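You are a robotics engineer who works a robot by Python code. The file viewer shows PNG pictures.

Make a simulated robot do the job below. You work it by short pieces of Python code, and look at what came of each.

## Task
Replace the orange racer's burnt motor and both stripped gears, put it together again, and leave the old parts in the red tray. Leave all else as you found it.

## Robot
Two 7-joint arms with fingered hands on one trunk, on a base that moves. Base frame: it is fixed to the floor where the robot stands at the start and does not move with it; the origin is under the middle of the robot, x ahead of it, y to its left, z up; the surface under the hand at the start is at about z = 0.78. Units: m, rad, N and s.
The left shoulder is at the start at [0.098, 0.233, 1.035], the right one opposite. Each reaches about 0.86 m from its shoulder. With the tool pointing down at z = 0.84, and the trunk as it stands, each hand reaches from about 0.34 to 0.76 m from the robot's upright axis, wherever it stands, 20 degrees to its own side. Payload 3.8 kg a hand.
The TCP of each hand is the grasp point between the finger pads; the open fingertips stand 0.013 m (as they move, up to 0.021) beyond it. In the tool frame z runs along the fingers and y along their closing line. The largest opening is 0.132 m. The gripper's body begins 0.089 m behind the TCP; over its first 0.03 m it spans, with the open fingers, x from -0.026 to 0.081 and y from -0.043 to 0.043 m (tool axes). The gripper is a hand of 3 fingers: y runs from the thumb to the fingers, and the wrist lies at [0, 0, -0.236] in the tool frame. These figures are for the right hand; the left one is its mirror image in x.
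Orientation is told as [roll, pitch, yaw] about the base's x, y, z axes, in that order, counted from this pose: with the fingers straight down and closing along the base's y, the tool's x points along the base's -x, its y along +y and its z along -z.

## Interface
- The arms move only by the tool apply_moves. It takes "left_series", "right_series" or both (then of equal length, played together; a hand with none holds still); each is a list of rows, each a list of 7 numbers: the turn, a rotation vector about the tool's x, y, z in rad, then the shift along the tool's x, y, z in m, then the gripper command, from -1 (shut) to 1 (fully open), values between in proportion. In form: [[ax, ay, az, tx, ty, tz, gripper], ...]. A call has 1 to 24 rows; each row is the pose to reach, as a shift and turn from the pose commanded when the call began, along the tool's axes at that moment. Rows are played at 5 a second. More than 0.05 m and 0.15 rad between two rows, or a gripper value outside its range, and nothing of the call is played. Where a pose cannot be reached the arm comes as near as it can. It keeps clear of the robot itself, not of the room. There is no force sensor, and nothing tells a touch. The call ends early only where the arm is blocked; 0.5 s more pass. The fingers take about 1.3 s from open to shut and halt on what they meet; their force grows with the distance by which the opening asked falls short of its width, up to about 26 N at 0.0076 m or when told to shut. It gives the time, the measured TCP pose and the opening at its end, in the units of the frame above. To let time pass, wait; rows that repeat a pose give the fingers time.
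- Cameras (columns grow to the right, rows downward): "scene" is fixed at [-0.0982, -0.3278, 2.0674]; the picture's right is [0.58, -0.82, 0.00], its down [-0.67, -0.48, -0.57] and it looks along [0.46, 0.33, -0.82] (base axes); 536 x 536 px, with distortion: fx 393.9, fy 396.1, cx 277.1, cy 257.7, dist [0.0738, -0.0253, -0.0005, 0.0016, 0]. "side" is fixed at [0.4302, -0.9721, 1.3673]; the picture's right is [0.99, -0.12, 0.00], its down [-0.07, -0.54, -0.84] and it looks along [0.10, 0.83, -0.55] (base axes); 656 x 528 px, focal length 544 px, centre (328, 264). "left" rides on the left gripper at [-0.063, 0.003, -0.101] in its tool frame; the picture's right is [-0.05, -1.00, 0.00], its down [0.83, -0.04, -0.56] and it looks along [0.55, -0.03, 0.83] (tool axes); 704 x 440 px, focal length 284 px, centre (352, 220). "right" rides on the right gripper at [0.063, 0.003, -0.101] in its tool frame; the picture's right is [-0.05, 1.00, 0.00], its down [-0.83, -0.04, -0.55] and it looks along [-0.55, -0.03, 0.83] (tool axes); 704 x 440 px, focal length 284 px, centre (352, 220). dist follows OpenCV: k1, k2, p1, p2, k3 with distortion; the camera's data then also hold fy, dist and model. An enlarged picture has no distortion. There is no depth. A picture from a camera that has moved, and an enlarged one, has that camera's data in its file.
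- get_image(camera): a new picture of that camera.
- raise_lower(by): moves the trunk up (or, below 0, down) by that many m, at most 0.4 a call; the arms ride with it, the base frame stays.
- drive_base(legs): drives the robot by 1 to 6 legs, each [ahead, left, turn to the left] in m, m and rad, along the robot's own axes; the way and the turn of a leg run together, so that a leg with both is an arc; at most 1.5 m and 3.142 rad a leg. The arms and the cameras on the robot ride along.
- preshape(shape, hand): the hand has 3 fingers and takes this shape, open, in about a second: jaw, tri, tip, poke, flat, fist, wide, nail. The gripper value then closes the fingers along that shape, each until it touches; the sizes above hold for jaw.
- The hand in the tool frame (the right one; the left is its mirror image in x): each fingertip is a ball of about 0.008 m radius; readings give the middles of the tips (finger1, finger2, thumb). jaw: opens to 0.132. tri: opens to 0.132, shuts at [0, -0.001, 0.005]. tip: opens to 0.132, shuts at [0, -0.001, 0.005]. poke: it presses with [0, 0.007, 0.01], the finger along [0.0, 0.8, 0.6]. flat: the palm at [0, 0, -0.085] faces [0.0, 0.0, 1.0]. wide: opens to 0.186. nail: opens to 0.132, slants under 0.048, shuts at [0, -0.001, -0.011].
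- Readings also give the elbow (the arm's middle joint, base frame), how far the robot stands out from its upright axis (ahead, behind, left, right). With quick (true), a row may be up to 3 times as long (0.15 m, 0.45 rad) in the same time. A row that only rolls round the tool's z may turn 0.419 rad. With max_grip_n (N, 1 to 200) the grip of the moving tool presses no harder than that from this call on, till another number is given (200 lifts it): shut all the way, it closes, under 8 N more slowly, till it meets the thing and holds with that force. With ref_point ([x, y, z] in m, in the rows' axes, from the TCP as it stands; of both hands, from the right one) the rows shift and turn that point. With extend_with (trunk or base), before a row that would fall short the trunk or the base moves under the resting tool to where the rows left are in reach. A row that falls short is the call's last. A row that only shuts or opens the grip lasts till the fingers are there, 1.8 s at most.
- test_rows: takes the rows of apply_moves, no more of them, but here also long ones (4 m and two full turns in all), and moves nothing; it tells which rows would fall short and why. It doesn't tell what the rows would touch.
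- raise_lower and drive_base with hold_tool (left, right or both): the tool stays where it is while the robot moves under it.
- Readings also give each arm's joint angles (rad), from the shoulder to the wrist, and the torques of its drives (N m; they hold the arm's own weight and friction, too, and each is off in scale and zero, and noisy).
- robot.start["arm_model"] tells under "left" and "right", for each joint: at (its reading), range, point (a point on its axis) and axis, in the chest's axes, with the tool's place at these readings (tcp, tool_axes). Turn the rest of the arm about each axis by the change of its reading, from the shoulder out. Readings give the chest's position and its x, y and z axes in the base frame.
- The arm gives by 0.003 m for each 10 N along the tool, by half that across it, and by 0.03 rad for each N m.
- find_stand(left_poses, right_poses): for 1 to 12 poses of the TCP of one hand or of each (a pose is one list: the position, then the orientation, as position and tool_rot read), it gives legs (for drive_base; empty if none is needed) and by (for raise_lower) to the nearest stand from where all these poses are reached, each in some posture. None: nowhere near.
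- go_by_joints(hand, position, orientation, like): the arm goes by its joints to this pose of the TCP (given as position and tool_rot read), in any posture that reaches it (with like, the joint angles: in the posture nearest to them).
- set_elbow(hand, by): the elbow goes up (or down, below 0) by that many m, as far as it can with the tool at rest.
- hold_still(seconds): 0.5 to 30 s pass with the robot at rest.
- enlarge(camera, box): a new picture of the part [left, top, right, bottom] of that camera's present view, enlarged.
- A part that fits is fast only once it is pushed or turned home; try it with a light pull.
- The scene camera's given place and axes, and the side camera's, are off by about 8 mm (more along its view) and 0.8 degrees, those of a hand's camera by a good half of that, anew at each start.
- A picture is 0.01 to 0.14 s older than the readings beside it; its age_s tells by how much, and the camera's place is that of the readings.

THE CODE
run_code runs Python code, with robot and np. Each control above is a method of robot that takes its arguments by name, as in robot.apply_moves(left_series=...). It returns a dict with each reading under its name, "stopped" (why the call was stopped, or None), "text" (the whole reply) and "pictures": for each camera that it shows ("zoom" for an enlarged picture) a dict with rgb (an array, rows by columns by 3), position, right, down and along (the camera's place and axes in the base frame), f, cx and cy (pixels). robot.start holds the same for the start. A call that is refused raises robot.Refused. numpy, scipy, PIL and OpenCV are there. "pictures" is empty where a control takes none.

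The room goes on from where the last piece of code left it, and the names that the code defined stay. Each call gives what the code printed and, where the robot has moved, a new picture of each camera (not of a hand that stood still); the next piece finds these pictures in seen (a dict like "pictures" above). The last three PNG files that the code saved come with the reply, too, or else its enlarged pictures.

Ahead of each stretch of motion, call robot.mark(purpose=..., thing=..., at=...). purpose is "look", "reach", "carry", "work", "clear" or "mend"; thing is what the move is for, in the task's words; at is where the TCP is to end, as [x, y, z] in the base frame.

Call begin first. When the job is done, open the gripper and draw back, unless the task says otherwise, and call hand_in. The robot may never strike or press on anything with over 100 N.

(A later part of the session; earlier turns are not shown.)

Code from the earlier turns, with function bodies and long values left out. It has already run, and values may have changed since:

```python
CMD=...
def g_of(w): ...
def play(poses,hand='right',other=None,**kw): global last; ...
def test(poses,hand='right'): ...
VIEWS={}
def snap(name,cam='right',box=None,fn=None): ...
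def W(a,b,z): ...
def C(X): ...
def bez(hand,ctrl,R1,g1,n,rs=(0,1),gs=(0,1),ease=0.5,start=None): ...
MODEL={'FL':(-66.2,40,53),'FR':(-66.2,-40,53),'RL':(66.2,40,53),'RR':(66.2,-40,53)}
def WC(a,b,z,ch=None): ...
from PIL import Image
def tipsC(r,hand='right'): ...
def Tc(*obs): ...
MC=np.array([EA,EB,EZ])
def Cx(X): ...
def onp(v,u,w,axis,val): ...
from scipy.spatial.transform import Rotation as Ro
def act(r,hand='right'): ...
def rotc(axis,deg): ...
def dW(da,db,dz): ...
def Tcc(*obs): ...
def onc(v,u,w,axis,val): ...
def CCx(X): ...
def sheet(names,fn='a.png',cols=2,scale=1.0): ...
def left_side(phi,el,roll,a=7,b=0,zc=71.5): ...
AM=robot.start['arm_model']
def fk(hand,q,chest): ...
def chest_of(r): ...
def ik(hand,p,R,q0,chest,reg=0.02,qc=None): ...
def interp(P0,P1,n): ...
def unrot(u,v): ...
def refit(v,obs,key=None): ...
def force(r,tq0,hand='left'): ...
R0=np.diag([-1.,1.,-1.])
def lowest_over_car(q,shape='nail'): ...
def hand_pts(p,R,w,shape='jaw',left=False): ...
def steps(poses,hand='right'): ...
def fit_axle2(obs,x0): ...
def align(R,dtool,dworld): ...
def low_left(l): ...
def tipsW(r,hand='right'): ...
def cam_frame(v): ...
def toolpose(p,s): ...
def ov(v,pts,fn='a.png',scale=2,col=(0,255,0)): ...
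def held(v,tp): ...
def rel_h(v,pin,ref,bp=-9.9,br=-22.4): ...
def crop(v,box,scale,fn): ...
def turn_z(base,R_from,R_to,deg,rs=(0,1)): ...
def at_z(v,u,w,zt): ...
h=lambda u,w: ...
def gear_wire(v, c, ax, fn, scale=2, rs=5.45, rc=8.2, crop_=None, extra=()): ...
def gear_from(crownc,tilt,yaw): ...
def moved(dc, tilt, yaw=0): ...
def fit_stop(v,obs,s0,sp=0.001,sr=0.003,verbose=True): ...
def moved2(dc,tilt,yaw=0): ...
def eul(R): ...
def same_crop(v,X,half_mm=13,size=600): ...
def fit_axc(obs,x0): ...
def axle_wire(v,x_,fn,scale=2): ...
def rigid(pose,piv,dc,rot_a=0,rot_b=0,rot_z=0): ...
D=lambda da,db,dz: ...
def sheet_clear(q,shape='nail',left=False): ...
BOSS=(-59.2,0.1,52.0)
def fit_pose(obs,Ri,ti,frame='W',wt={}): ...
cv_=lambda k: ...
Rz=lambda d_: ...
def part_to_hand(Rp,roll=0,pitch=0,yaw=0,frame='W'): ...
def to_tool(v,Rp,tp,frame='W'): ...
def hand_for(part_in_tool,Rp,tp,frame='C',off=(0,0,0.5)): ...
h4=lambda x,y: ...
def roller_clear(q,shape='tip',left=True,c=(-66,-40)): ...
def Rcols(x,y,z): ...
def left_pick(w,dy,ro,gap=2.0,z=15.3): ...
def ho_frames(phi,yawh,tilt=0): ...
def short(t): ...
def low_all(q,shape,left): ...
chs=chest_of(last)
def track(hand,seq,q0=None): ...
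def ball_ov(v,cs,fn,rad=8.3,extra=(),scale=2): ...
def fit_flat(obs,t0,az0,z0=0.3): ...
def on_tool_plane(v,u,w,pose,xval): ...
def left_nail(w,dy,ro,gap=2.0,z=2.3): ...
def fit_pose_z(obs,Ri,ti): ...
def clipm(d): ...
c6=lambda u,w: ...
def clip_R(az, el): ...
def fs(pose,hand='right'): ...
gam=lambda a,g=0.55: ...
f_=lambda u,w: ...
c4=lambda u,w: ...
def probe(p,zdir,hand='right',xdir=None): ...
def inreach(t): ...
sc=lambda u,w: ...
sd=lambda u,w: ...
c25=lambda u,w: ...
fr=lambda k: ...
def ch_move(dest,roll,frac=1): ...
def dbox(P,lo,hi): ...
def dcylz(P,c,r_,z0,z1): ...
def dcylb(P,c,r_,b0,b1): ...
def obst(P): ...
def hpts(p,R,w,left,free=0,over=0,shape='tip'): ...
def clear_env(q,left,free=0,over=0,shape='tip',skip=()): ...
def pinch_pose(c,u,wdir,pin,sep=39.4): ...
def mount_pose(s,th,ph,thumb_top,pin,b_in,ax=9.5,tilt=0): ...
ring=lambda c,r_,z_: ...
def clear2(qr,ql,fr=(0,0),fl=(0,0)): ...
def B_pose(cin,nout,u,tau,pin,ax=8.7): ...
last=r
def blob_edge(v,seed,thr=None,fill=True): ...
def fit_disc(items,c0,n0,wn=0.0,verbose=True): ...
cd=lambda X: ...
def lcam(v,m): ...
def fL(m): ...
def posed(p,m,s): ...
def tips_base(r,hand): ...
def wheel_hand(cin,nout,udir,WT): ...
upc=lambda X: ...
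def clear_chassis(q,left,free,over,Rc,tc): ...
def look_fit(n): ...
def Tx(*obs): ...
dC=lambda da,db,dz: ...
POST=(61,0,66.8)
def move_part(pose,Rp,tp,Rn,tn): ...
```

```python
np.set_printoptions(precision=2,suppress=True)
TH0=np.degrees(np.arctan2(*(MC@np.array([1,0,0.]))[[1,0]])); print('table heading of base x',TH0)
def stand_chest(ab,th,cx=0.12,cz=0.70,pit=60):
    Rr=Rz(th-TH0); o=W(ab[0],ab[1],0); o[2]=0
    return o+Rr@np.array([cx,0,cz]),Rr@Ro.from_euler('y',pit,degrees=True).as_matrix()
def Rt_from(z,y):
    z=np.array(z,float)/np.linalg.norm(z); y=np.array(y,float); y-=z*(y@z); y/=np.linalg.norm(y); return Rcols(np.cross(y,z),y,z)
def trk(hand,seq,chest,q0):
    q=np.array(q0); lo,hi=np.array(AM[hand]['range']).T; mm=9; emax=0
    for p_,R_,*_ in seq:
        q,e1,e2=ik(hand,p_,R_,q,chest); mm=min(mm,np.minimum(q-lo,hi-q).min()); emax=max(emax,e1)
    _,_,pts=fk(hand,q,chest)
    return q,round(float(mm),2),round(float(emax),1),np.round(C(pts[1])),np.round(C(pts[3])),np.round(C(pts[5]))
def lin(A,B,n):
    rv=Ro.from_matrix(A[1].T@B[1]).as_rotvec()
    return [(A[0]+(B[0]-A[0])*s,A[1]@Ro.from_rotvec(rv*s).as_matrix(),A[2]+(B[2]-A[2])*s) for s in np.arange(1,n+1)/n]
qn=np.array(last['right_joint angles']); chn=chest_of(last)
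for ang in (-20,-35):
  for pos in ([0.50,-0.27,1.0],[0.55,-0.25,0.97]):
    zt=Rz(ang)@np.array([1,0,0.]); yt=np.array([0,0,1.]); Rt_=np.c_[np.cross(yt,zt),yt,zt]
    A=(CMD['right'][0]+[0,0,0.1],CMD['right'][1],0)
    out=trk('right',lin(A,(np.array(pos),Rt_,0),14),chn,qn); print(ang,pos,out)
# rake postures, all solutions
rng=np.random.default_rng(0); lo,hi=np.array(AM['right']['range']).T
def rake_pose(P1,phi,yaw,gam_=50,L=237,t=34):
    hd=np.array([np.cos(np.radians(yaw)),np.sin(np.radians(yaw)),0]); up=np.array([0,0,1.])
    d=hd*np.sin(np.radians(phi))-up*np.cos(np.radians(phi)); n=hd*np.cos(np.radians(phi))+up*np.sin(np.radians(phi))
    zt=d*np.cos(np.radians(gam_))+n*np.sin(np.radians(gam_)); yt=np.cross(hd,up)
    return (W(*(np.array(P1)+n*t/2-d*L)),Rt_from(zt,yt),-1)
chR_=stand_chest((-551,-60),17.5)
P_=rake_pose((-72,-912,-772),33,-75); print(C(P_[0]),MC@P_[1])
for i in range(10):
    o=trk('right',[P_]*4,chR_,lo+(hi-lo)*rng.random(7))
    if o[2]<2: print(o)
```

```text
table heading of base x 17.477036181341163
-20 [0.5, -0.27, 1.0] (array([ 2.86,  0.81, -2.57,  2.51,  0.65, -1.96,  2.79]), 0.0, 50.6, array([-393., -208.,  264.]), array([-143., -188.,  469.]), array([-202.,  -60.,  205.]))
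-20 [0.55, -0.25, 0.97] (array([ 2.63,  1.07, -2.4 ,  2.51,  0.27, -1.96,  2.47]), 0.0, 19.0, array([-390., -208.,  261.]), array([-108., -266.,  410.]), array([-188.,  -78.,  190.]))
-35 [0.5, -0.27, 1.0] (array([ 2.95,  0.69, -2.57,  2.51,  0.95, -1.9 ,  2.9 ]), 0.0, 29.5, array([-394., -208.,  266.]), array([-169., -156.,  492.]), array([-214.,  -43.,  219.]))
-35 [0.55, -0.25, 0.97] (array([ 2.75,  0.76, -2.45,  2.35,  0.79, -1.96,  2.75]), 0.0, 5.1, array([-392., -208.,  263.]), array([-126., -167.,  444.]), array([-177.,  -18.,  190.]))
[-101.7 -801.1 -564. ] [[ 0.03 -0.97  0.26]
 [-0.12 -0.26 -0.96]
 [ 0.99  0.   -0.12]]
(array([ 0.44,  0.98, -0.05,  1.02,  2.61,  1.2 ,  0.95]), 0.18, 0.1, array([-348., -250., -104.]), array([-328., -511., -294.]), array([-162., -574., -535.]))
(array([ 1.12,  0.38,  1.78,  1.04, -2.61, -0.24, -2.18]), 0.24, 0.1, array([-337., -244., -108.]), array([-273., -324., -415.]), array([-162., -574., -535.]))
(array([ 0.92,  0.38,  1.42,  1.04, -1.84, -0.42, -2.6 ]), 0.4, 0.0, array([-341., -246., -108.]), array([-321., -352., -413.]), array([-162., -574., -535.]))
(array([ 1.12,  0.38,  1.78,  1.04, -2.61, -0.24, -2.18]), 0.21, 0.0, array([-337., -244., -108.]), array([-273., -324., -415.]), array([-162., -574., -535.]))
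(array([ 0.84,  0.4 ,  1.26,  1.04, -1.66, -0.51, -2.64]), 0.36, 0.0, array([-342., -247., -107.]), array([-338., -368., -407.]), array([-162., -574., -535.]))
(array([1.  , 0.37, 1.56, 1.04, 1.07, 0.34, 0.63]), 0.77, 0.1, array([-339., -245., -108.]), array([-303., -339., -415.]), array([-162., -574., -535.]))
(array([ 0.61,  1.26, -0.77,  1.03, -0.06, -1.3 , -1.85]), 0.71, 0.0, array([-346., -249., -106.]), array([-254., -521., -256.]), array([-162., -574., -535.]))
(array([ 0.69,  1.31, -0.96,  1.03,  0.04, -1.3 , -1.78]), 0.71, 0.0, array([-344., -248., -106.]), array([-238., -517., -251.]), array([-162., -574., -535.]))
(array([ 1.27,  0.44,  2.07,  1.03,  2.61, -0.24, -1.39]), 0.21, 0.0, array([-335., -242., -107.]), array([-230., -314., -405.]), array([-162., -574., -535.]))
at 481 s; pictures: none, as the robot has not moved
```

```python
def rpose(ab,th,p,Rr):
    Rw=Rz(th-TH0); o=W(ab[0],ab[1],0); o[2]=0; return o+Rw@np.array(p),Rw@Rr
R_TRAV=(np.array([0.40,-0.27,0.97]),Ro.from_euler('y',-15,degrees=True).as_matrix()@R0,g_of(0.066))
A=(CMD['right'][0]+[0,0,0.1],CMD['right'][1],0)
o=trk('right',lin(A,R_TRAV,10),chn,qn); print('travel',o); q_tr=o[0]
for ab,th in [((-200,900),90),((-200,850),90),((-260,900),85),((-150,880),90)]:
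    chS=stand_chest(ab,th)
    A=rpose(ab,th,R_TRAV[0]-[0,0,0.325],R_TRAV[1])+(0,)
    o=trk('right',[A]*3,chS,q_tr); 
    zt=np.array([np.cos(np.radians(57)),np.sin(np.radians(57)),0])
    G=(W(98,1700,-281),Rt_from(zt,(0,0,1)),0); PG=(W(*(np.array([98,1700,-281])-120*zt)),G[1],0)
    o1=trk('right',lin(A,PG,14),chS,o[0]); o2=trk('right',lin(PG,G,4),chS,o1[0])
    print(ab,th); print('  ',o); print('  ',o1); print('  ',o2)
```

```text
travel (array([ 2.7 ,  1.8 , -1.63,  2.36,  1.89, -1.57, -0.47]), 0.15, 0.0, array([-391., -208.,  262.]), array([-216., -458.,  369.]), array([-147., -171.,  418.]))
(-200, 900) 90
   (array([ 2.51,  1.9 , -0.63,  2.49,  2.09, -1.82, -0.3 ]), 0.01, 0.1, array([  32., 1066.,  -90.]), array([ 335., 1158.,  -20.]), array([  70., 1239.,   93.]))
   (array([-0.96,  2.57,  1.57,  1.94, -0.21, -1.75,  1.94]), 0.0, 26.4, array([  40., 1029.,  -79.]), array([ 220., 1290., -146.]), array([ -43., 1377., -257.]))
   (array([-0.91,  2.57,  1.57,  1.57, -0.16, -1.4 ,  1.98]), 0.0, 24.1, array([  40., 1028.,  -80.]), array([ 218., 1294., -136.]), array([  12., 1473., -258.]))
(-200, 850) 90
   (array([ 2.51,  1.9 , -0.63,  2.49,  2.09, -1.82, -0.3 ]), 0.01, 0.1, array([  32., 1016.,  -90.]), array([ 335., 1108.,  -20.]), array([  70., 1189.,   93.]))
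   (array([-0.92,  2.57,  1.57,  1.81, -0.17, -1.57,  1.94]), 0.0, 33.8, array([ 40., 978., -79.]), array([ 218., 1243., -137.]), array([ -29., 1368., -250.]))
   (array([-0.88,  2.57,  1.57,  1.45, -0.14, -1.2 ,  1.97]), 0.0, 40.1, array([ 41., 978., -80.]), array([ 216., 1246., -129.]), array([  34., 1454., -245.]))
(-260, 900) 85
   (array([ 2.51,  1.9 , -0.63,  2.49,  2.09, -1.82, -0.3 ]), 0.01, 0.1, array([ -14., 1046.,  -90.]), array([ 295., 1110.,  -20.]), array([  39., 1214.,   93.]))
   (array([-0.96,  2.57,  1.57,  1.88, -0.23, -1.63,  1.95]), 0.0, 22.2, array([  -9., 1007.,  -79.]), array([ 192., 1252., -145.]), array([ -53., 1378., -260.]))
   (array([-0.9 ,  2.57,  1.57,  1.51, -0.19, -1.24,  1.98]), 0.0, 28.2, array([  -9., 1007.,  -80.]), array([ 190., 1257., -134.]), array([  14., 1467., -254.]))
(-150, 880) 90
   (array([ 2.51,  1.9 , -0.63,  2.49,  2.09, -1.82, -0.3 ]), 0.01, 0.1, array([  82., 1046.,  -90.]), array([ 385., 1138.,  -20.]), array([ 120., 1219.,   93.]))
   (array([-0.92,  2.57,  1.57,  1.95, -0.18, -1.63,  1.92]), 0.0, 47.3, array([  90., 1008.,  -79.]), array([ 268., 1273., -137.]), array([   2., 1362., -241.]))
   (array([-0.88,  2.57,  1.57,  1.61, -0.14, -1.32,  1.94]), 0.0, 45.4, array([  91., 1008.,  -80.]), array([ 266., 1276., -129.]), array([  51., 1452., -242.]))
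at 481 s; pictures: none, as the robot has not moved
```

```python
def all_ik(hand,P_,chest,n=30,seed=0):
    rng=np.random.default_rng(seed); lo,hi=np.array(AM[hand]['range']).T; out=[]
    for i in range(n):
        o=trk(hand,[P_]*3,chest,lo+(hi-lo)*rng.random(7))
        if o[2]<2: out.append(o)
    return sorted(out,key=lambda o:(np.sign(o[0][5]),o[5][2]*0+o[4][2]))
chS=stand_chest((-200,880),90)
for o in all_ik('right',G,chS,24): print(o)
print(np.round(AM['right']['axis'],2),np.round(AM['right']['point'],3))
```

```text
(array([ 1.65, -0.  ,  0.48,  1.47, -1.31, -0.56,  0.86]), 0.4, 0.0, array([  36., 1038., -104.]), array([ -58., 1214., -359.]), array([ -31., 1502., -281.]))
(array([ 1.76, -0.16,  0.74,  1.47, -1.44, -0.36,  0.77]), 0.2, 0.0, array([  36., 1040., -103.]), array([-106., 1217., -334.]), array([ -31., 1502., -281.]))
(array([ 1.7 ,  0.81, -0.6 ,  1.47, -0.67, -1.33,  1.44]), 0.68, 0.0, array([  36., 1039., -104.]), array([ 155., 1268., -300.]), array([ -31., 1502., -281.]))
(array([ 2.06, -0.33,  1.28,  1.48, -2.6 , -0.02,  1.58]), 0.07, 0.1, array([  34., 1044.,  -99.]), array([-166., 1236., -266.]), array([ -31., 1502., -281.]))
(array([ 2.08, -0.34,  1.32,  1.49,  2.61, -0.02,  2.63]), 0.07, 0.1, array([  34., 1044.,  -98.]), array([-169., 1237., -261.]), array([ -31., 1502., -281.]))
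(array([ 2.09, -0.34,  1.32,  1.49,  2.52, -0.02,  2.72]), 0.07, 0.1, array([  34., 1044.,  -98.]), array([-169., 1237., -260.]), array([ -31., 1502., -281.]))
(array([ 1.92,  0.99, -1.04,  1.48, -0.42, -1.48,  1.69]), 0.53, 0.0, array([  35., 1042., -101.]), array([ 182., 1297., -235.]), array([ -31., 1502., -281.]))
(array([ 2.63,  0.96, -2.23,  1.48,  0.19, -1.55,  2.33]), 0.34, 0.0, array([  32., 1047.,  -88.]), array([ 135., 1354.,  -81.]), array([ -31., 1502., -281.]))
(array([ 1.62,  0.07,  0.38,  1.47,  1.88,  0.64, -2.24]), 0.47, 0.0, array([  37., 1038., -105.]), array([ -36., 1215., -366.]), array([ -31., 1502., -281.]))
(array([ 1.72, -0.11,  0.66,  1.47,  1.74,  0.42, -2.35]), 0.29, 0.0, array([  36., 1040., -104.]), array([ -92., 1216., -343.]), array([ -31., 1502., -281.]))
(array([ 1.6 ,  0.62, -0.31,  1.46,  2.29,  1.17, -1.87]), 0.57, 0.0, array([  37., 1038., -105.]), array([ 115., 1247., -339.]), array([ -31., 1502., -281.]))
(array([ 1.76, -0.16,  0.74,  1.47,  1.7 ,  0.36, -2.37]), 0.19, 0.0, array([  36., 1040., -103.]), array([-106., 1217., -334.]), array([ -31., 1502., -281.]))
(array([ 1.76,  0.88, -0.74,  1.47,  2.56,  1.38, -1.62]), 0.31, 0.0, array([  36., 1040., -103.]), array([ 168., 1278., -278.]), array([ -31., 1502., -281.]))
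(array([ 2.07, -0.33,  1.29,  1.48,  0.34,  0.02, -1.37]), 0.07, 0.1, array([  34., 1044.,  -98.]), array([-167., 1236., -265.]), array([ -31., 1502., -281.]))
[[ 0.   -0.96  0.3 ]
 [ 0.06 -0.3  -0.95]
 [ 0.28 -0.91  0.3 ]
 [-0.93 -0.18  0.32]
 [ 0.    0.87  0.5 ]
 [ 0.82 -0.29  0.49]
 [ 0.52 -0.   -0.86]] [[ 0.02 -0.17  0.  ]
 [ 0.04 -0.24  0.02]
 [ 0.07 -0.33  0.05]
 [ 0.14 -0.52  0.14]
 [ 0.15 -0.45  0.21]
 [ 0.15 -0.28  0.32]
 [ 0.18 -0.28  0.27]]
at 481 s; pictures: none, as the robot has not moved
```

```python
R_TRAV=(np.array([0.37,-0.275,0.98]),R0.copy(),g_of(0.066))
p0,Rq,_=CMD['right']; go=g_of(0.066)
seq=[(p0,Rq,go),(p0+D(0,0,2),Rq,go),(p0+D(0,0,8),Rq,go),(p0+D(0,0,18),Rq,go)]
seq+=bez('right',[p0+D(0,0,110),R_TRAV[0]+[0.05,0.03,0.0],R_TRAV[0]],R_TRAV[1],go,16,rs=(0.15,1),ease=0.5,start=seq[-1])
print(steps(seq)); print([clear_env(s_,False)[0] for s_ in seq[:9]]); print(track('right',seq)); test(seq)
```

```text
(np.float64(0.020280025128431543), np.float64(0.03423913997005482))
[('batt', 2.8), ('deck', 3.8), ('deck', 5.9), ('batt', 10.4), ('batt', 16.7), ('batt', 27.5), ('cover', 37.7), ('cover', 48.4), ('cover', 60.5)]
(array([ 2.7 ,  1.74, -1.64,  2.22,  2.11, -1.72, -0.53]), 0.27, 0.0, array([-206., -446.,  377.]), array([-116., -167.,  436.]))
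every row is in reach
right fingertips at the last pose, as now bent (base frame): [[0.358, -0.245, 0.976], [0.382, -0.242, 0.976], [0.37, -0.307, 0.977]]
at 481 s; pictures: scene, side
```

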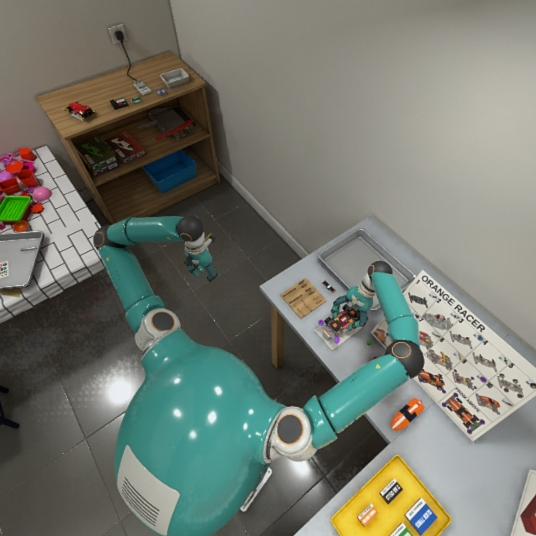

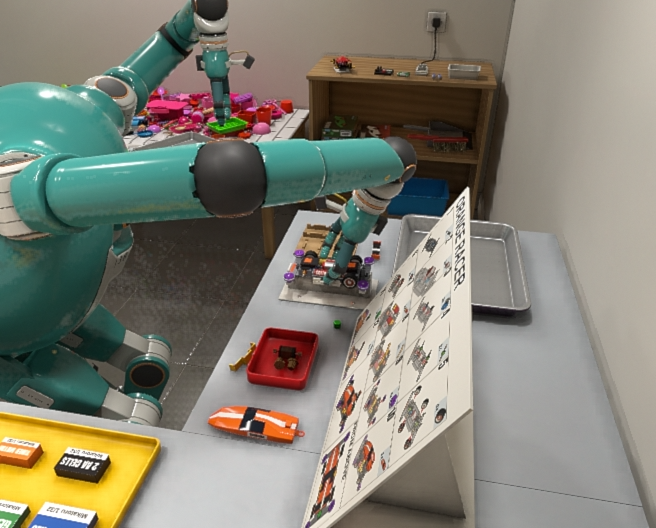

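```python
robot.mark(purpose='clear',thing='orange racer chassis',at=[float(x) for x in R_TRAV[0]])
r=play(seq[:1],'right'); print(tipsC(r,'right'))
snap('r184'); snap('s184','side',[280,220,390,308])
ov('s184',[WC(*MODEL[k]) for k in('FL','FR','RL','RR')]+[WC(*BOSS),WC(*POST)],'b.png')
```

```text
t 481.9 right pos [ 0.53 -0.15  0.83] err mm [ 0.   0.2 -0.2] rot err mrad [-1.  0.  2.] w 0.0654 stopped None
[array([-18.7,  36.4,  59.2]), array([ 2.6, 40.9, 48.7]), array([  3.9, -42.7,  46.1])]
at 482 s; pictures: scene, right, side, b.png
```

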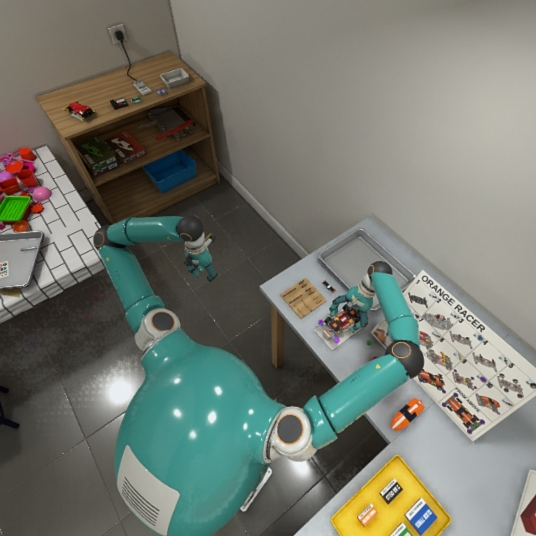

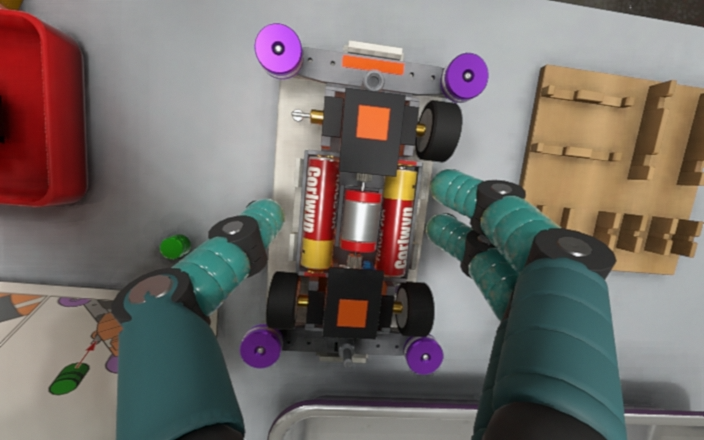

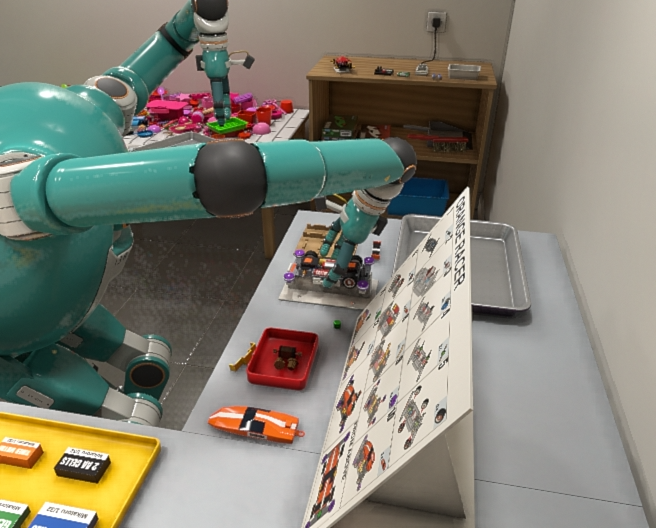

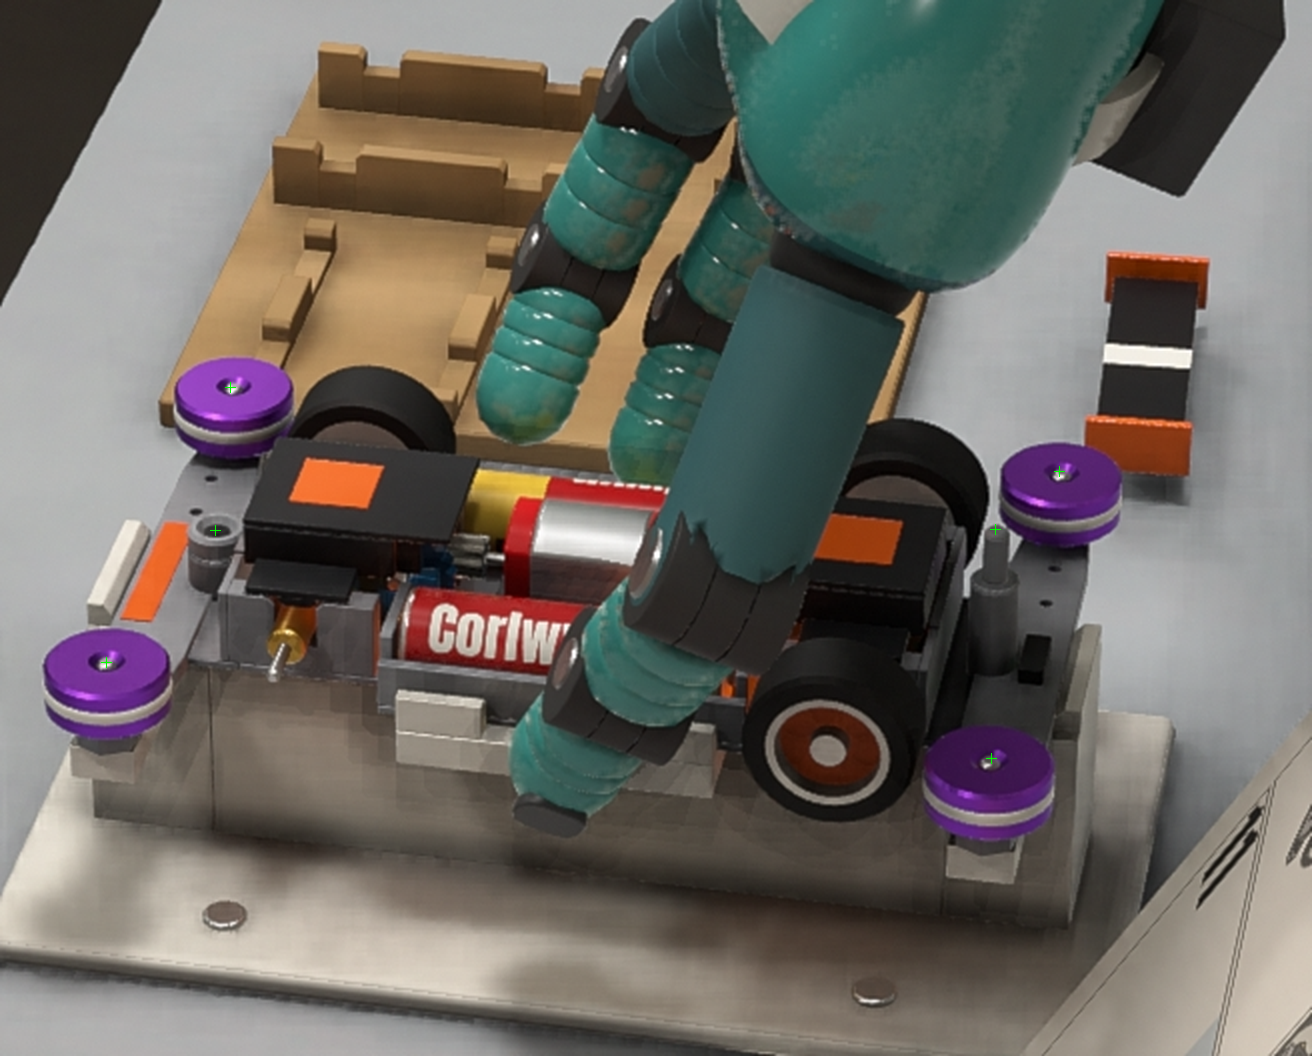

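```python
np.set_printoptions(precision=4,suppress=True)
r=play(seq[1:],'right')
print({k:v for k,v in r.items() if k in('right_joint angles','right_elbow','stands out','robot x, y, heading','chest position')})
snap('cRoom','scene',[0,0,330,330],'a.png')
```

```text
t 486.1 right pos [ 0.3689 -0.2744  0.9819] err mm [-1.1  0.6  1.9] rot err mrad [3. 0. 3.] w 0.0654 stopped None
{'right_joint angles': [2.704, 1.744, -1.635, 2.224, 2.119, -1.721, -0.527], 'right_elbow': [0.2017, -0.5134, 1.1569], 'robot x, y, heading': [-0.0001, -0.0021, 0.001], 'stands out': [0.419, 0.284, 0.595, 0.585], 'chest position': [0.0517, 0.0, 1.0247]}
at 486 s; pictures: scene, right, side, a.png
```

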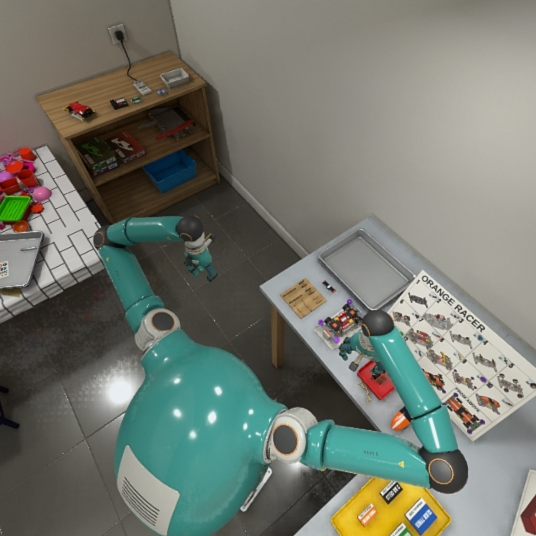

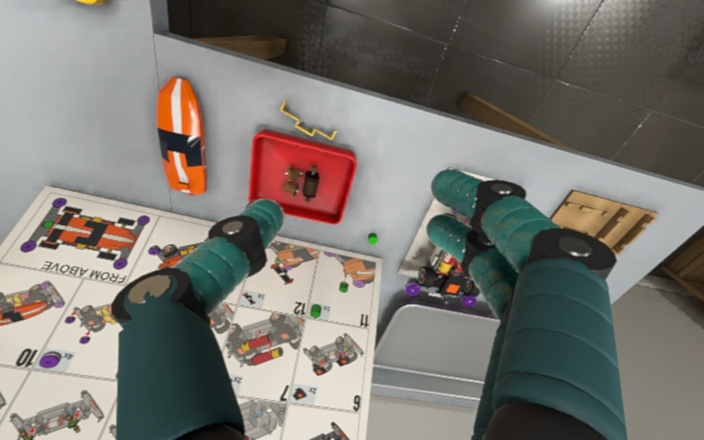

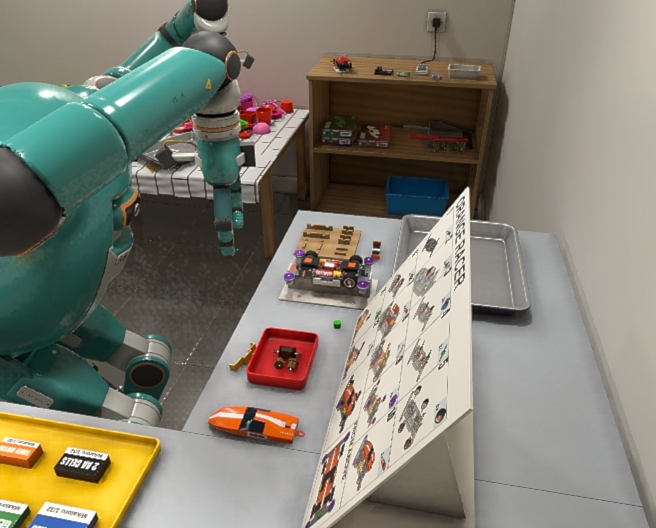

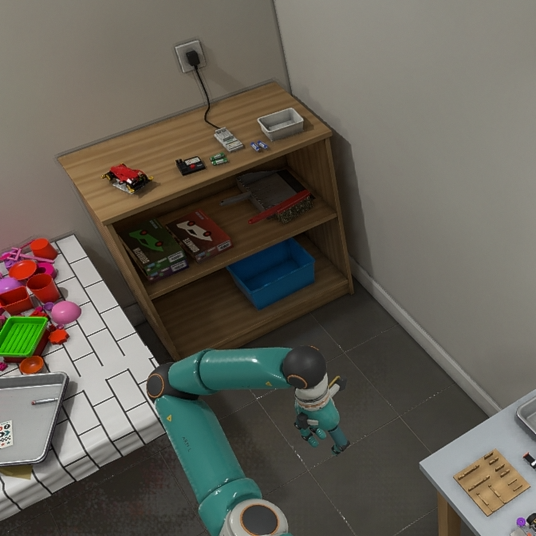

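```python
def robot_ab(r=None):
    r=last if r is None else r; x,y,ps=r['robot x, y, heading']; c=Cx([x,y,0.78]); return np.array([c[0],c[1],np.degrees(ps)+TH0])
def leg(A,B):
    w=np.radians(B[2]-A[2]); d=(Rz(-A[2])@np.array([B[0]-A[0],B[1]-A[1],0]))[:2]/1000
    V=np.eye(2) if abs(w)<1e-6 else np.array([[np.sin(w),-(1-np.cos(w))],[1-np.cos(w),np.sin(w)]])/w
    u=np.linalg.solve(V,d); return [float(u[0]),float(u[1]),float(w)]
def leg_path(A,L,n=12):
    out=[]
    for s in np.linspace(0,1,n+1):
        w=L[2]*s; V=np.eye(2)*s if abs(w)<1e-6 else s*np.array([[np.sin(w),-(1-np.cos(w))],[1-np.cos(w),np.sin(w)]])/w
        d=Rz(A[2])[:2,:2]@(V@np.array(L[:2]))*1000; out.append(np.array([A[0]+d[0],A[1]+d[1],A[2]+np.degrees(w)]))
    return out
def sync(r,hands=('right','left')):
    global last,chs
    last=r
    for hd in hands:
        p_,R_=act(r,hd); CMD[hd]=[p_,R_,CMD[hd][2]]
    chs=chest_of(r)
def rbrief(r):
    print('t',r['t'],'stopped',r['stopped'],'robot',np.round(robot_ab(r),1),'out',r['stands out'],'trunk',r['trunk travel left (down, up)'],'chest',r['chest position'],np.round(r['chest axes'][0],3))
    for hd in('right','left'): print(' ',hd,C(r[hd+'_position']),'elbow',C(r[hd+'_elbow']),'q',r[hd+'_joint angles'],'w',r[hd+'_grip_width'])
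CHS_HOME=chs; HOME=robot_ab(); print(HOME)
MID=np.array([-570,430,45.]); SHELF=np.array([-200,880,90.])
L1=leg(HOME,MID); L2=leg(MID,SHELF); print(L1,L2)
for q in leg_path(HOME,L1,5)+leg_path(MID,L2,5): print(np.round(q), round(float(np.hypot(min(0,q[0]+136),max(0,q[1]-315)))))
robot.mark(purpose='mend',thing='hand brush, to reach the fallen wheel',at=[float(x) for x in W(98,1700,-281)])
r=robot.drive_base(legs=[L1]); sync(r); rbrief(r)
```

```text
[-550.9675  -17.7003   17.5343]
[0.21818447413177525, 0.3963370427422771, 0.47936633854286825] [0.5719254122643619, -0.17406740935392653, 0.7853981633974483]
[-551.  -18.   18.] 415
[-538.   72.   23.] 402
[-533.  162.   29.] 397
[-537.  252.   34.] 401
[-549.  342.   40.] 414
[-570.  430.   45.] 449
[-570.  430.   45.] 449
[-469.  494.   54.] 379
[-380.  574.   63.] 356
[-304.  666.   72.] 389
[-244.  769.   81.] 466
[-200.  880.   90.] 569
t 490.3 stopped None robot [-567.8  434.5   44.6] out [0.419, 0.284, 0.595, 0.586] trunk [-0.325, 0.157] chest [0.1658, 0.4575, 1.0251] [ 0.764  0.39  -0.514]
  right [-110.6  498.1  200.3] elbow [-61.9 206.  377.5] q [2.704, 1.742, -1.635, 2.222, 2.121, -1.723, -0.527] w 0.0654
  left [-527.1  865.4  200.2] elbow [-785.5  962.3  320.3] q [1.674, 1.707, -0.398, 2.304, -0.946, 1.918, -0.353] w 0.0291
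at 490 s; pictures: scene, right, left, side
```

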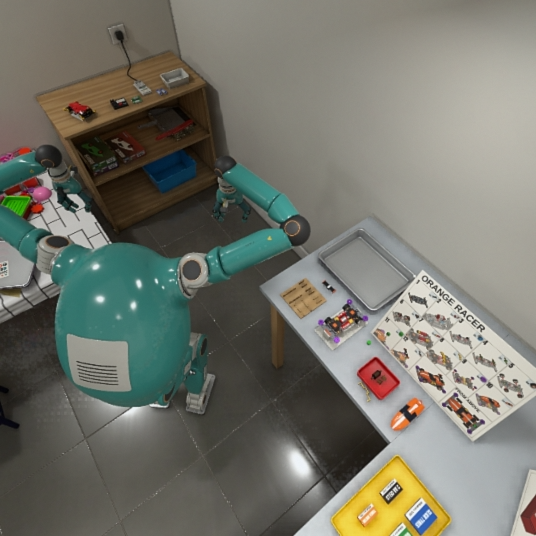

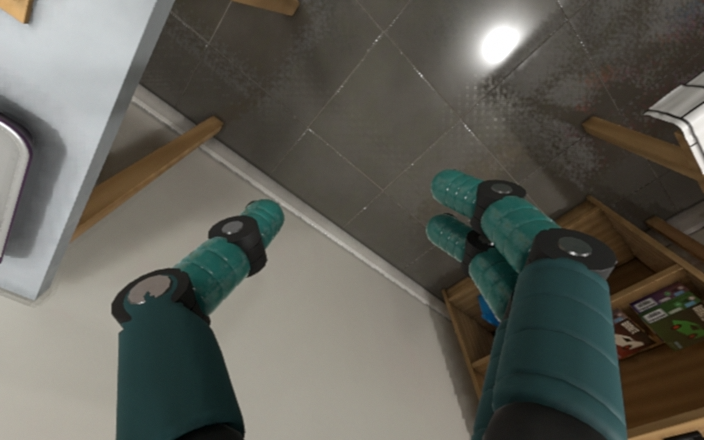

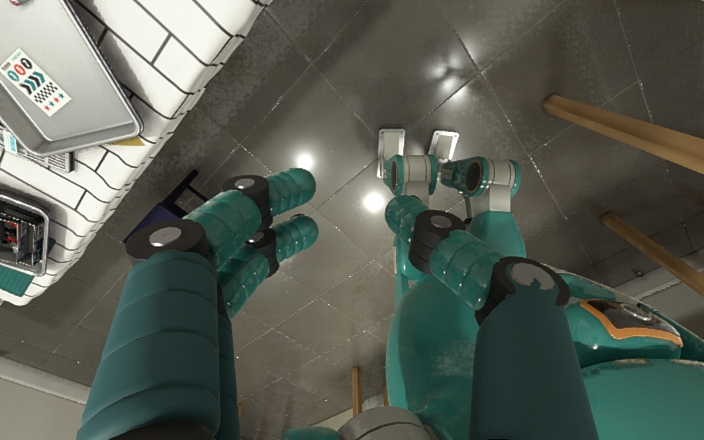

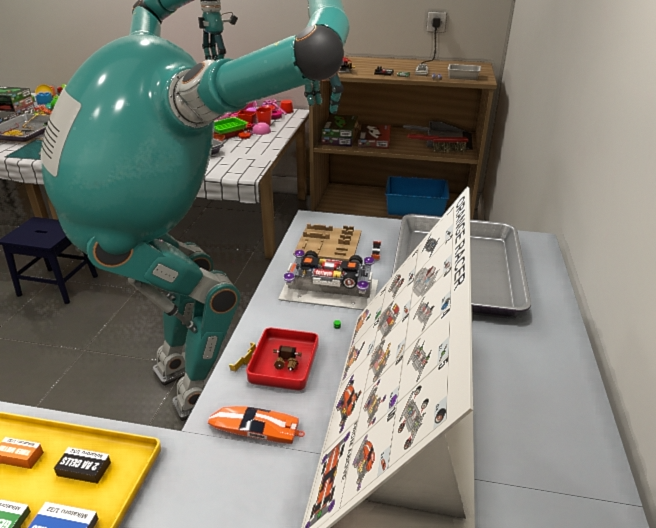

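```python
snap('r185')
for nm,uv in [('toy leg',(585,124)),('skirt',(300,205)),('skirt2',(440,300)),('shelf L foot',(590,197)),('shelf R foot',(443,291)),('table leg',(297,12)),('far leg',(222,122))]: print(nm,onp('r185',*uv,2,-780))
SHELF=np.array([-225,880,90.]); L2=leg(robot_ab(),SHELF)
for q in leg_path(robot_ab(),L2,5): print(np.round(q), round(float(np.hypot(min(0,q[0]+136),max(0,q[1]-315)))))
```

```text
toy leg [-518.8 1292.  -780. ]
skirt [ 479.9  706.3 -780. ]
skirt2 [ 459.4 1666.1 -780. ]
shelf L foot [-395.5 1621.  -780. ]
shelf R foot [ 401.8 1619.8 -780. ]
table leg [ -78.6  290.7 -780. ]
far leg [ 380.7  275.5 -780. ]
[-568.  435.   45.] 448
[-472.  499.   54.] 384
[-389.  579.   63.] 365
[-318.  670.   72.] 399
[-263.  771.   81.] 474
[-225.  880.   90.] 572
at 490 s; pictures: none, as the robot has not moved
```

```python
r=robot.drive_base(legs=[L2]); sync(r); rbrief(r); print(r['text'][:600])
```

```text
t 493.7 stopped None robot [-222.9  875.6   89.8] out [0.419, 0.284, 0.595, 0.585] trunk [-0.325, 0.157] chest [0.5969, 0.8006, 1.025] [ 0.26   0.818 -0.514]
  right [  53.6 1245.5  202.2] elbow [ 294.1 1079.   375.8] q [2.704, 1.742, -1.635, 2.222, 2.121, -1.723, -0.527] w 0.0654
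  left [-501.2 1208.3  200.3] elbow [-752.2 1093.3  318.7] q [1.674, 1.707, -0.398, 2.304, -0.946, 1.918, -0.353] w 0.0291
t: 493.7
left_position: [0.4156, 1.1523, 0.9803]
left_tool_rot: [0.001, -0.002, 1.265]
left_grip_width: 0.0291
left_shape: tip
left_fingertips: [[-0.0118, 0.0229, 0.0051], [0.0113, 0.0219, 0.0047], [-0.0004, -0.0242, 0.0037]]
left_joint angles: [1.674, 1.707, -0.398, 2.304, -0.946, 1.918, -0.353]
left_joint torques: [5.91, 7.82, 3.03, -3.9, -0.09, -0.03, 0.09]
left_elbow: [0.1416, 1.1181, 1.0987]
right_position: [0.9559, 1.0212, 0.9822]
right_tool_rot: [0.001, -0.001, 1.263]
right_grip_width: 0.0654
right_shape: tip
right_fingertips: [[0.0122, 0.0411, 0.0052], [-0.0119, 0.0415, 0.0058], [0.000
at 494 s; pictures: scene, right, left, side
```

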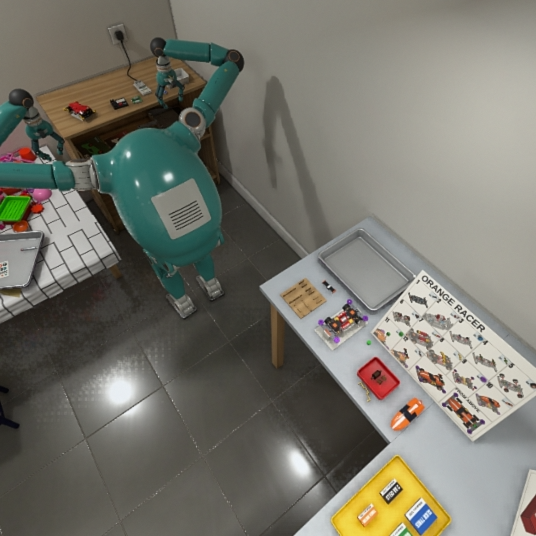

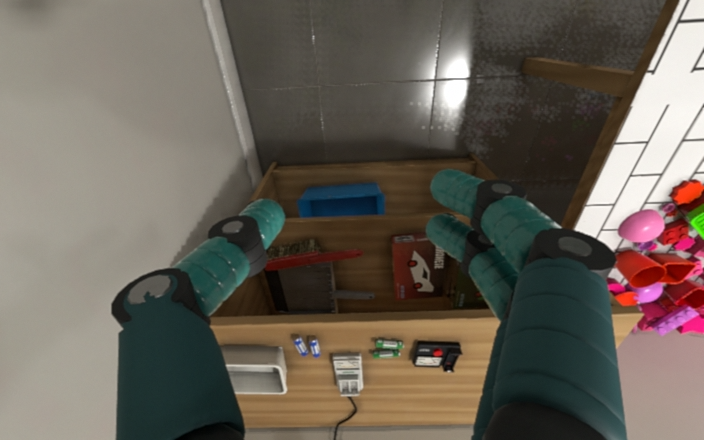

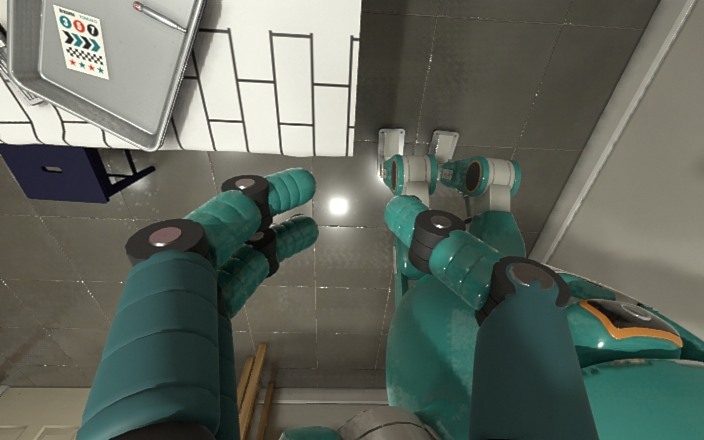

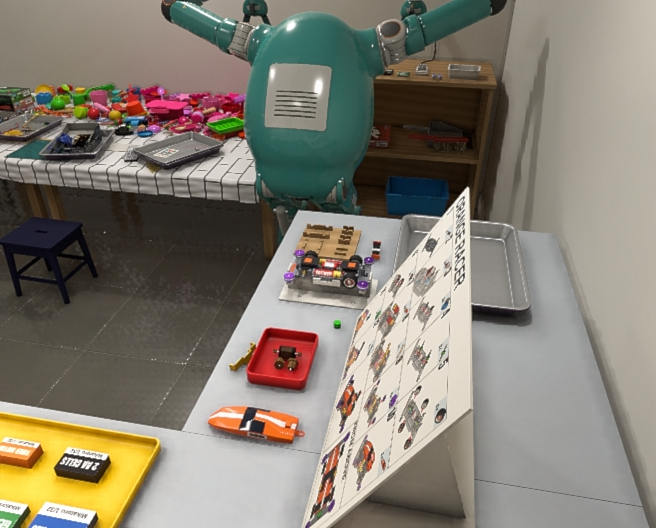

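```python
snap('r186'); snap('r186z','right',[250,200,410,300]); snap('l186','left'); snap('s186','side'); snap('c186','scene',[0,100,200,330])
gam(VIEWS['r186z']['rgb']).resize((1408,880),Image.LANCZOS).save('a.png')
Image.fromarray(VIEWS['c186']['rgb']).resize((1072,1072),Image.LANCZOS).save('b.png')
for z in(-250,-290,-330): print(z,onp('l186',354,135,2,z),onp('l186',360,2,2,z),onp('r186',651,70,2,z))
```

```text
-250 [-485.3 1109.4 -250. ] [-486.5 1314.5 -250. ] [-460.7 1261.8 -250. ]
-290 [-483.8 1097.4 -290. ] [-485.1 1317.4 -290. ] [-497.4 1268.  -290. ]
-330 [-482.4 1085.4 -330. ] [-483.7 1320.4 -330. ] [-534.2 1274.1 -330. ]
at 494 s; pictures: a.png, b.png
```

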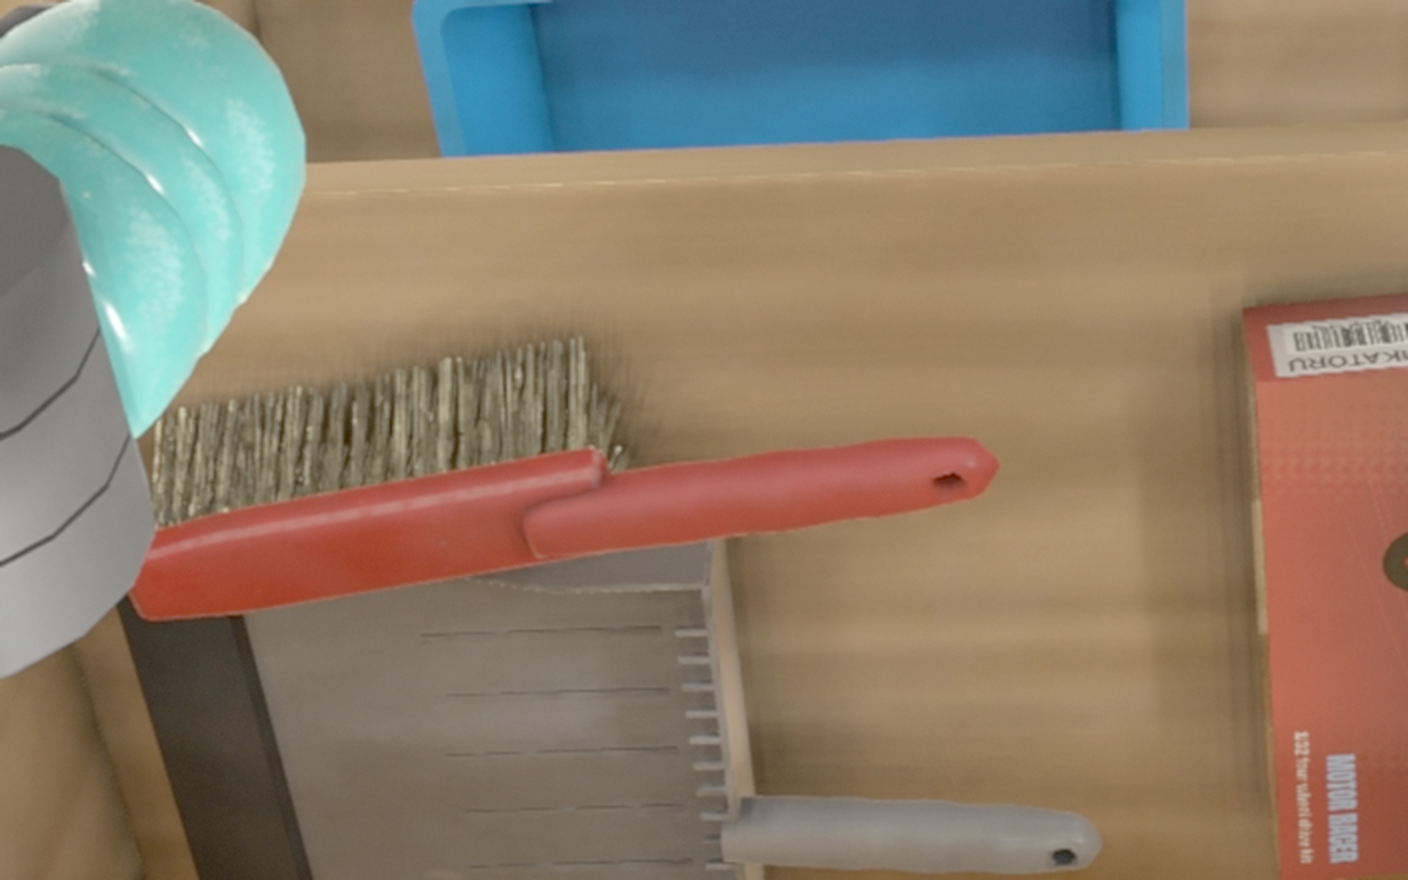

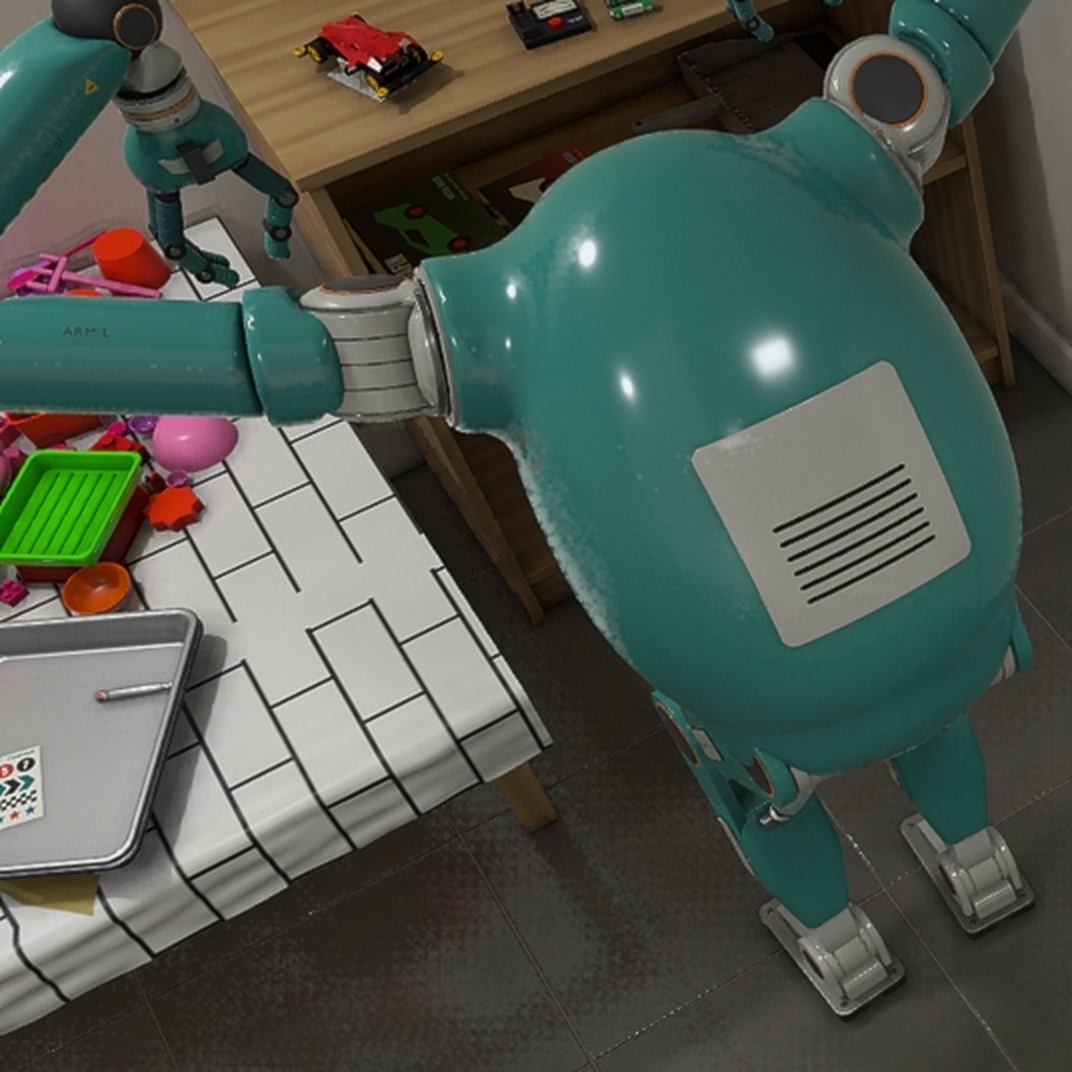

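```python
print(Tc(('l186',354,135),('c186',*h(520,712))))
r=robot.raise_lower(by=-0.21); sync(r); rbrief(r)
```

```text
(array([-491.4, 1086.2, -327.7]), [8.97, 8.97])
t 497.7 stopped None robot [-222.9  876.1   89.8] out [0.417, 0.304, 0.602, 0.593] trunk [-0.115, 0.367] chest [0.6128, 0.8507, 0.8114] [ 0.218  0.688 -0.692]
  right [  52.5 1245.6   -7.9] elbow [ 304.8 1141.3  108.5] q [2.096, 1.784, -0.559, 2.327, 2.25, -1.923, -0.319] w 0.0654
  left [-501.2 1208.9  -10.3] elbow [-753.6 1142.1   79.8] q [1.646, 1.731, 0.042, 2.398, -0.777, 2.012, -0.182] w 0.0291
at 498 s; pictures: scene, right, left, side
```

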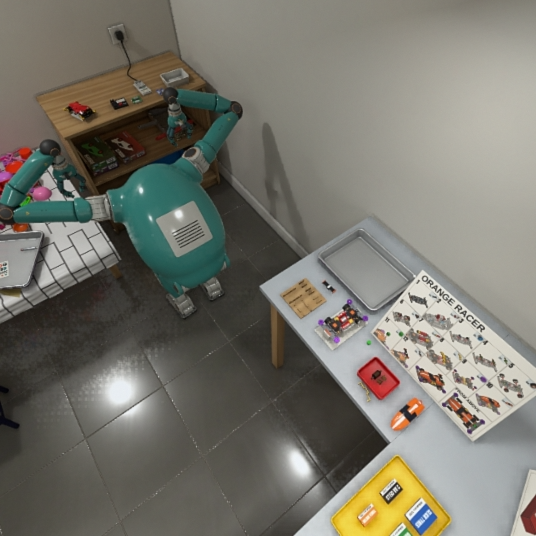

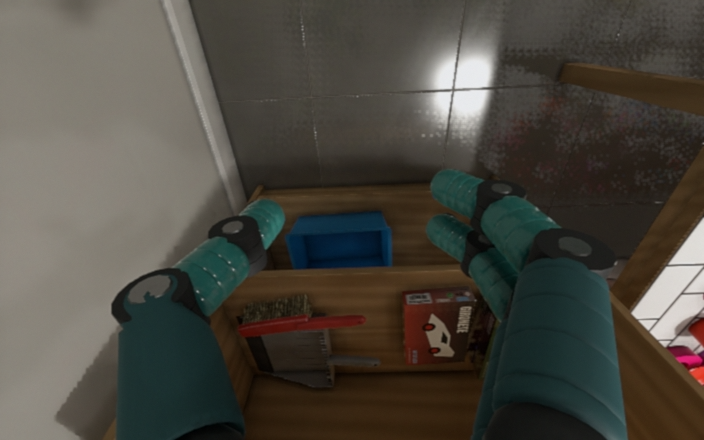

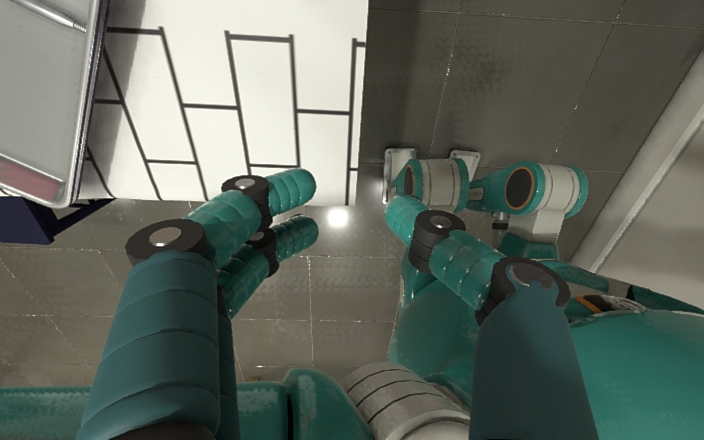

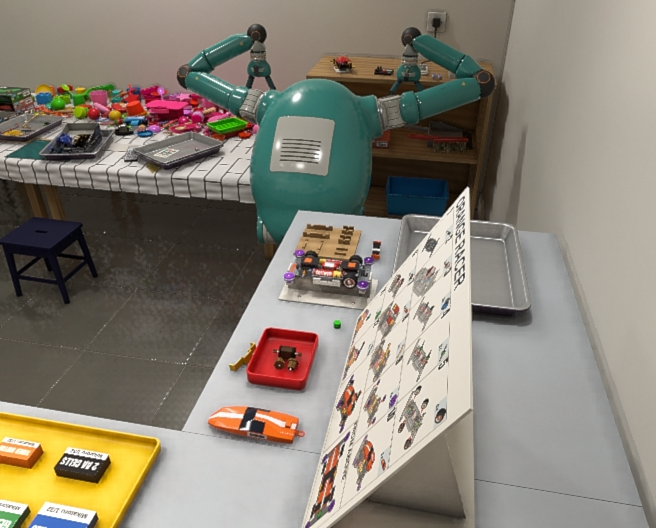

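```python
snap('r187'); snap('r187z','right',[230,265,410,375]); snap('l187','left')
print(Tc(('l186',321,95),('l187',352,112)),Tc(('l186',312,33),('l187',292,38)))
print('knee',onp('l187',400,185,2,-450))
r=robot.raise_lower(by=-0.115); sync(r); rbrief(r)
```

```text
(array([-512.7, 1257.9,   96.2]), [20.79, 20.79]) (array([-564.6, 1270. , -282.9]), [0.83, 0.83])
knee [-382.3 1014.7 -450. ]
t 499.6 stopped None robot [-222.9  876.1   89.8] out [0.418, 0.294, 0.606, 0.599] trunk [0.0, 0.482] chest [0.6222, 0.8772, 0.7096] [ 0.204  0.643 -0.738]
  right [  53.  1246.9 -123.2] elbow [ 310.9 1169.3  -22. ] q [1.752, 1.758, -0.072, 2.402, 2.309, -1.97, -0.213] w 0.0654
  left [-501.2 1209.5 -123.5] elbow [-756.7 1163.5  -30.3] q [1.494, 1.738, 0.312, 2.477, -0.703, 2.007, -0.11] w 0.0291
at 500 s; pictures: scene, right, left, side, 1207_zoom.png
```

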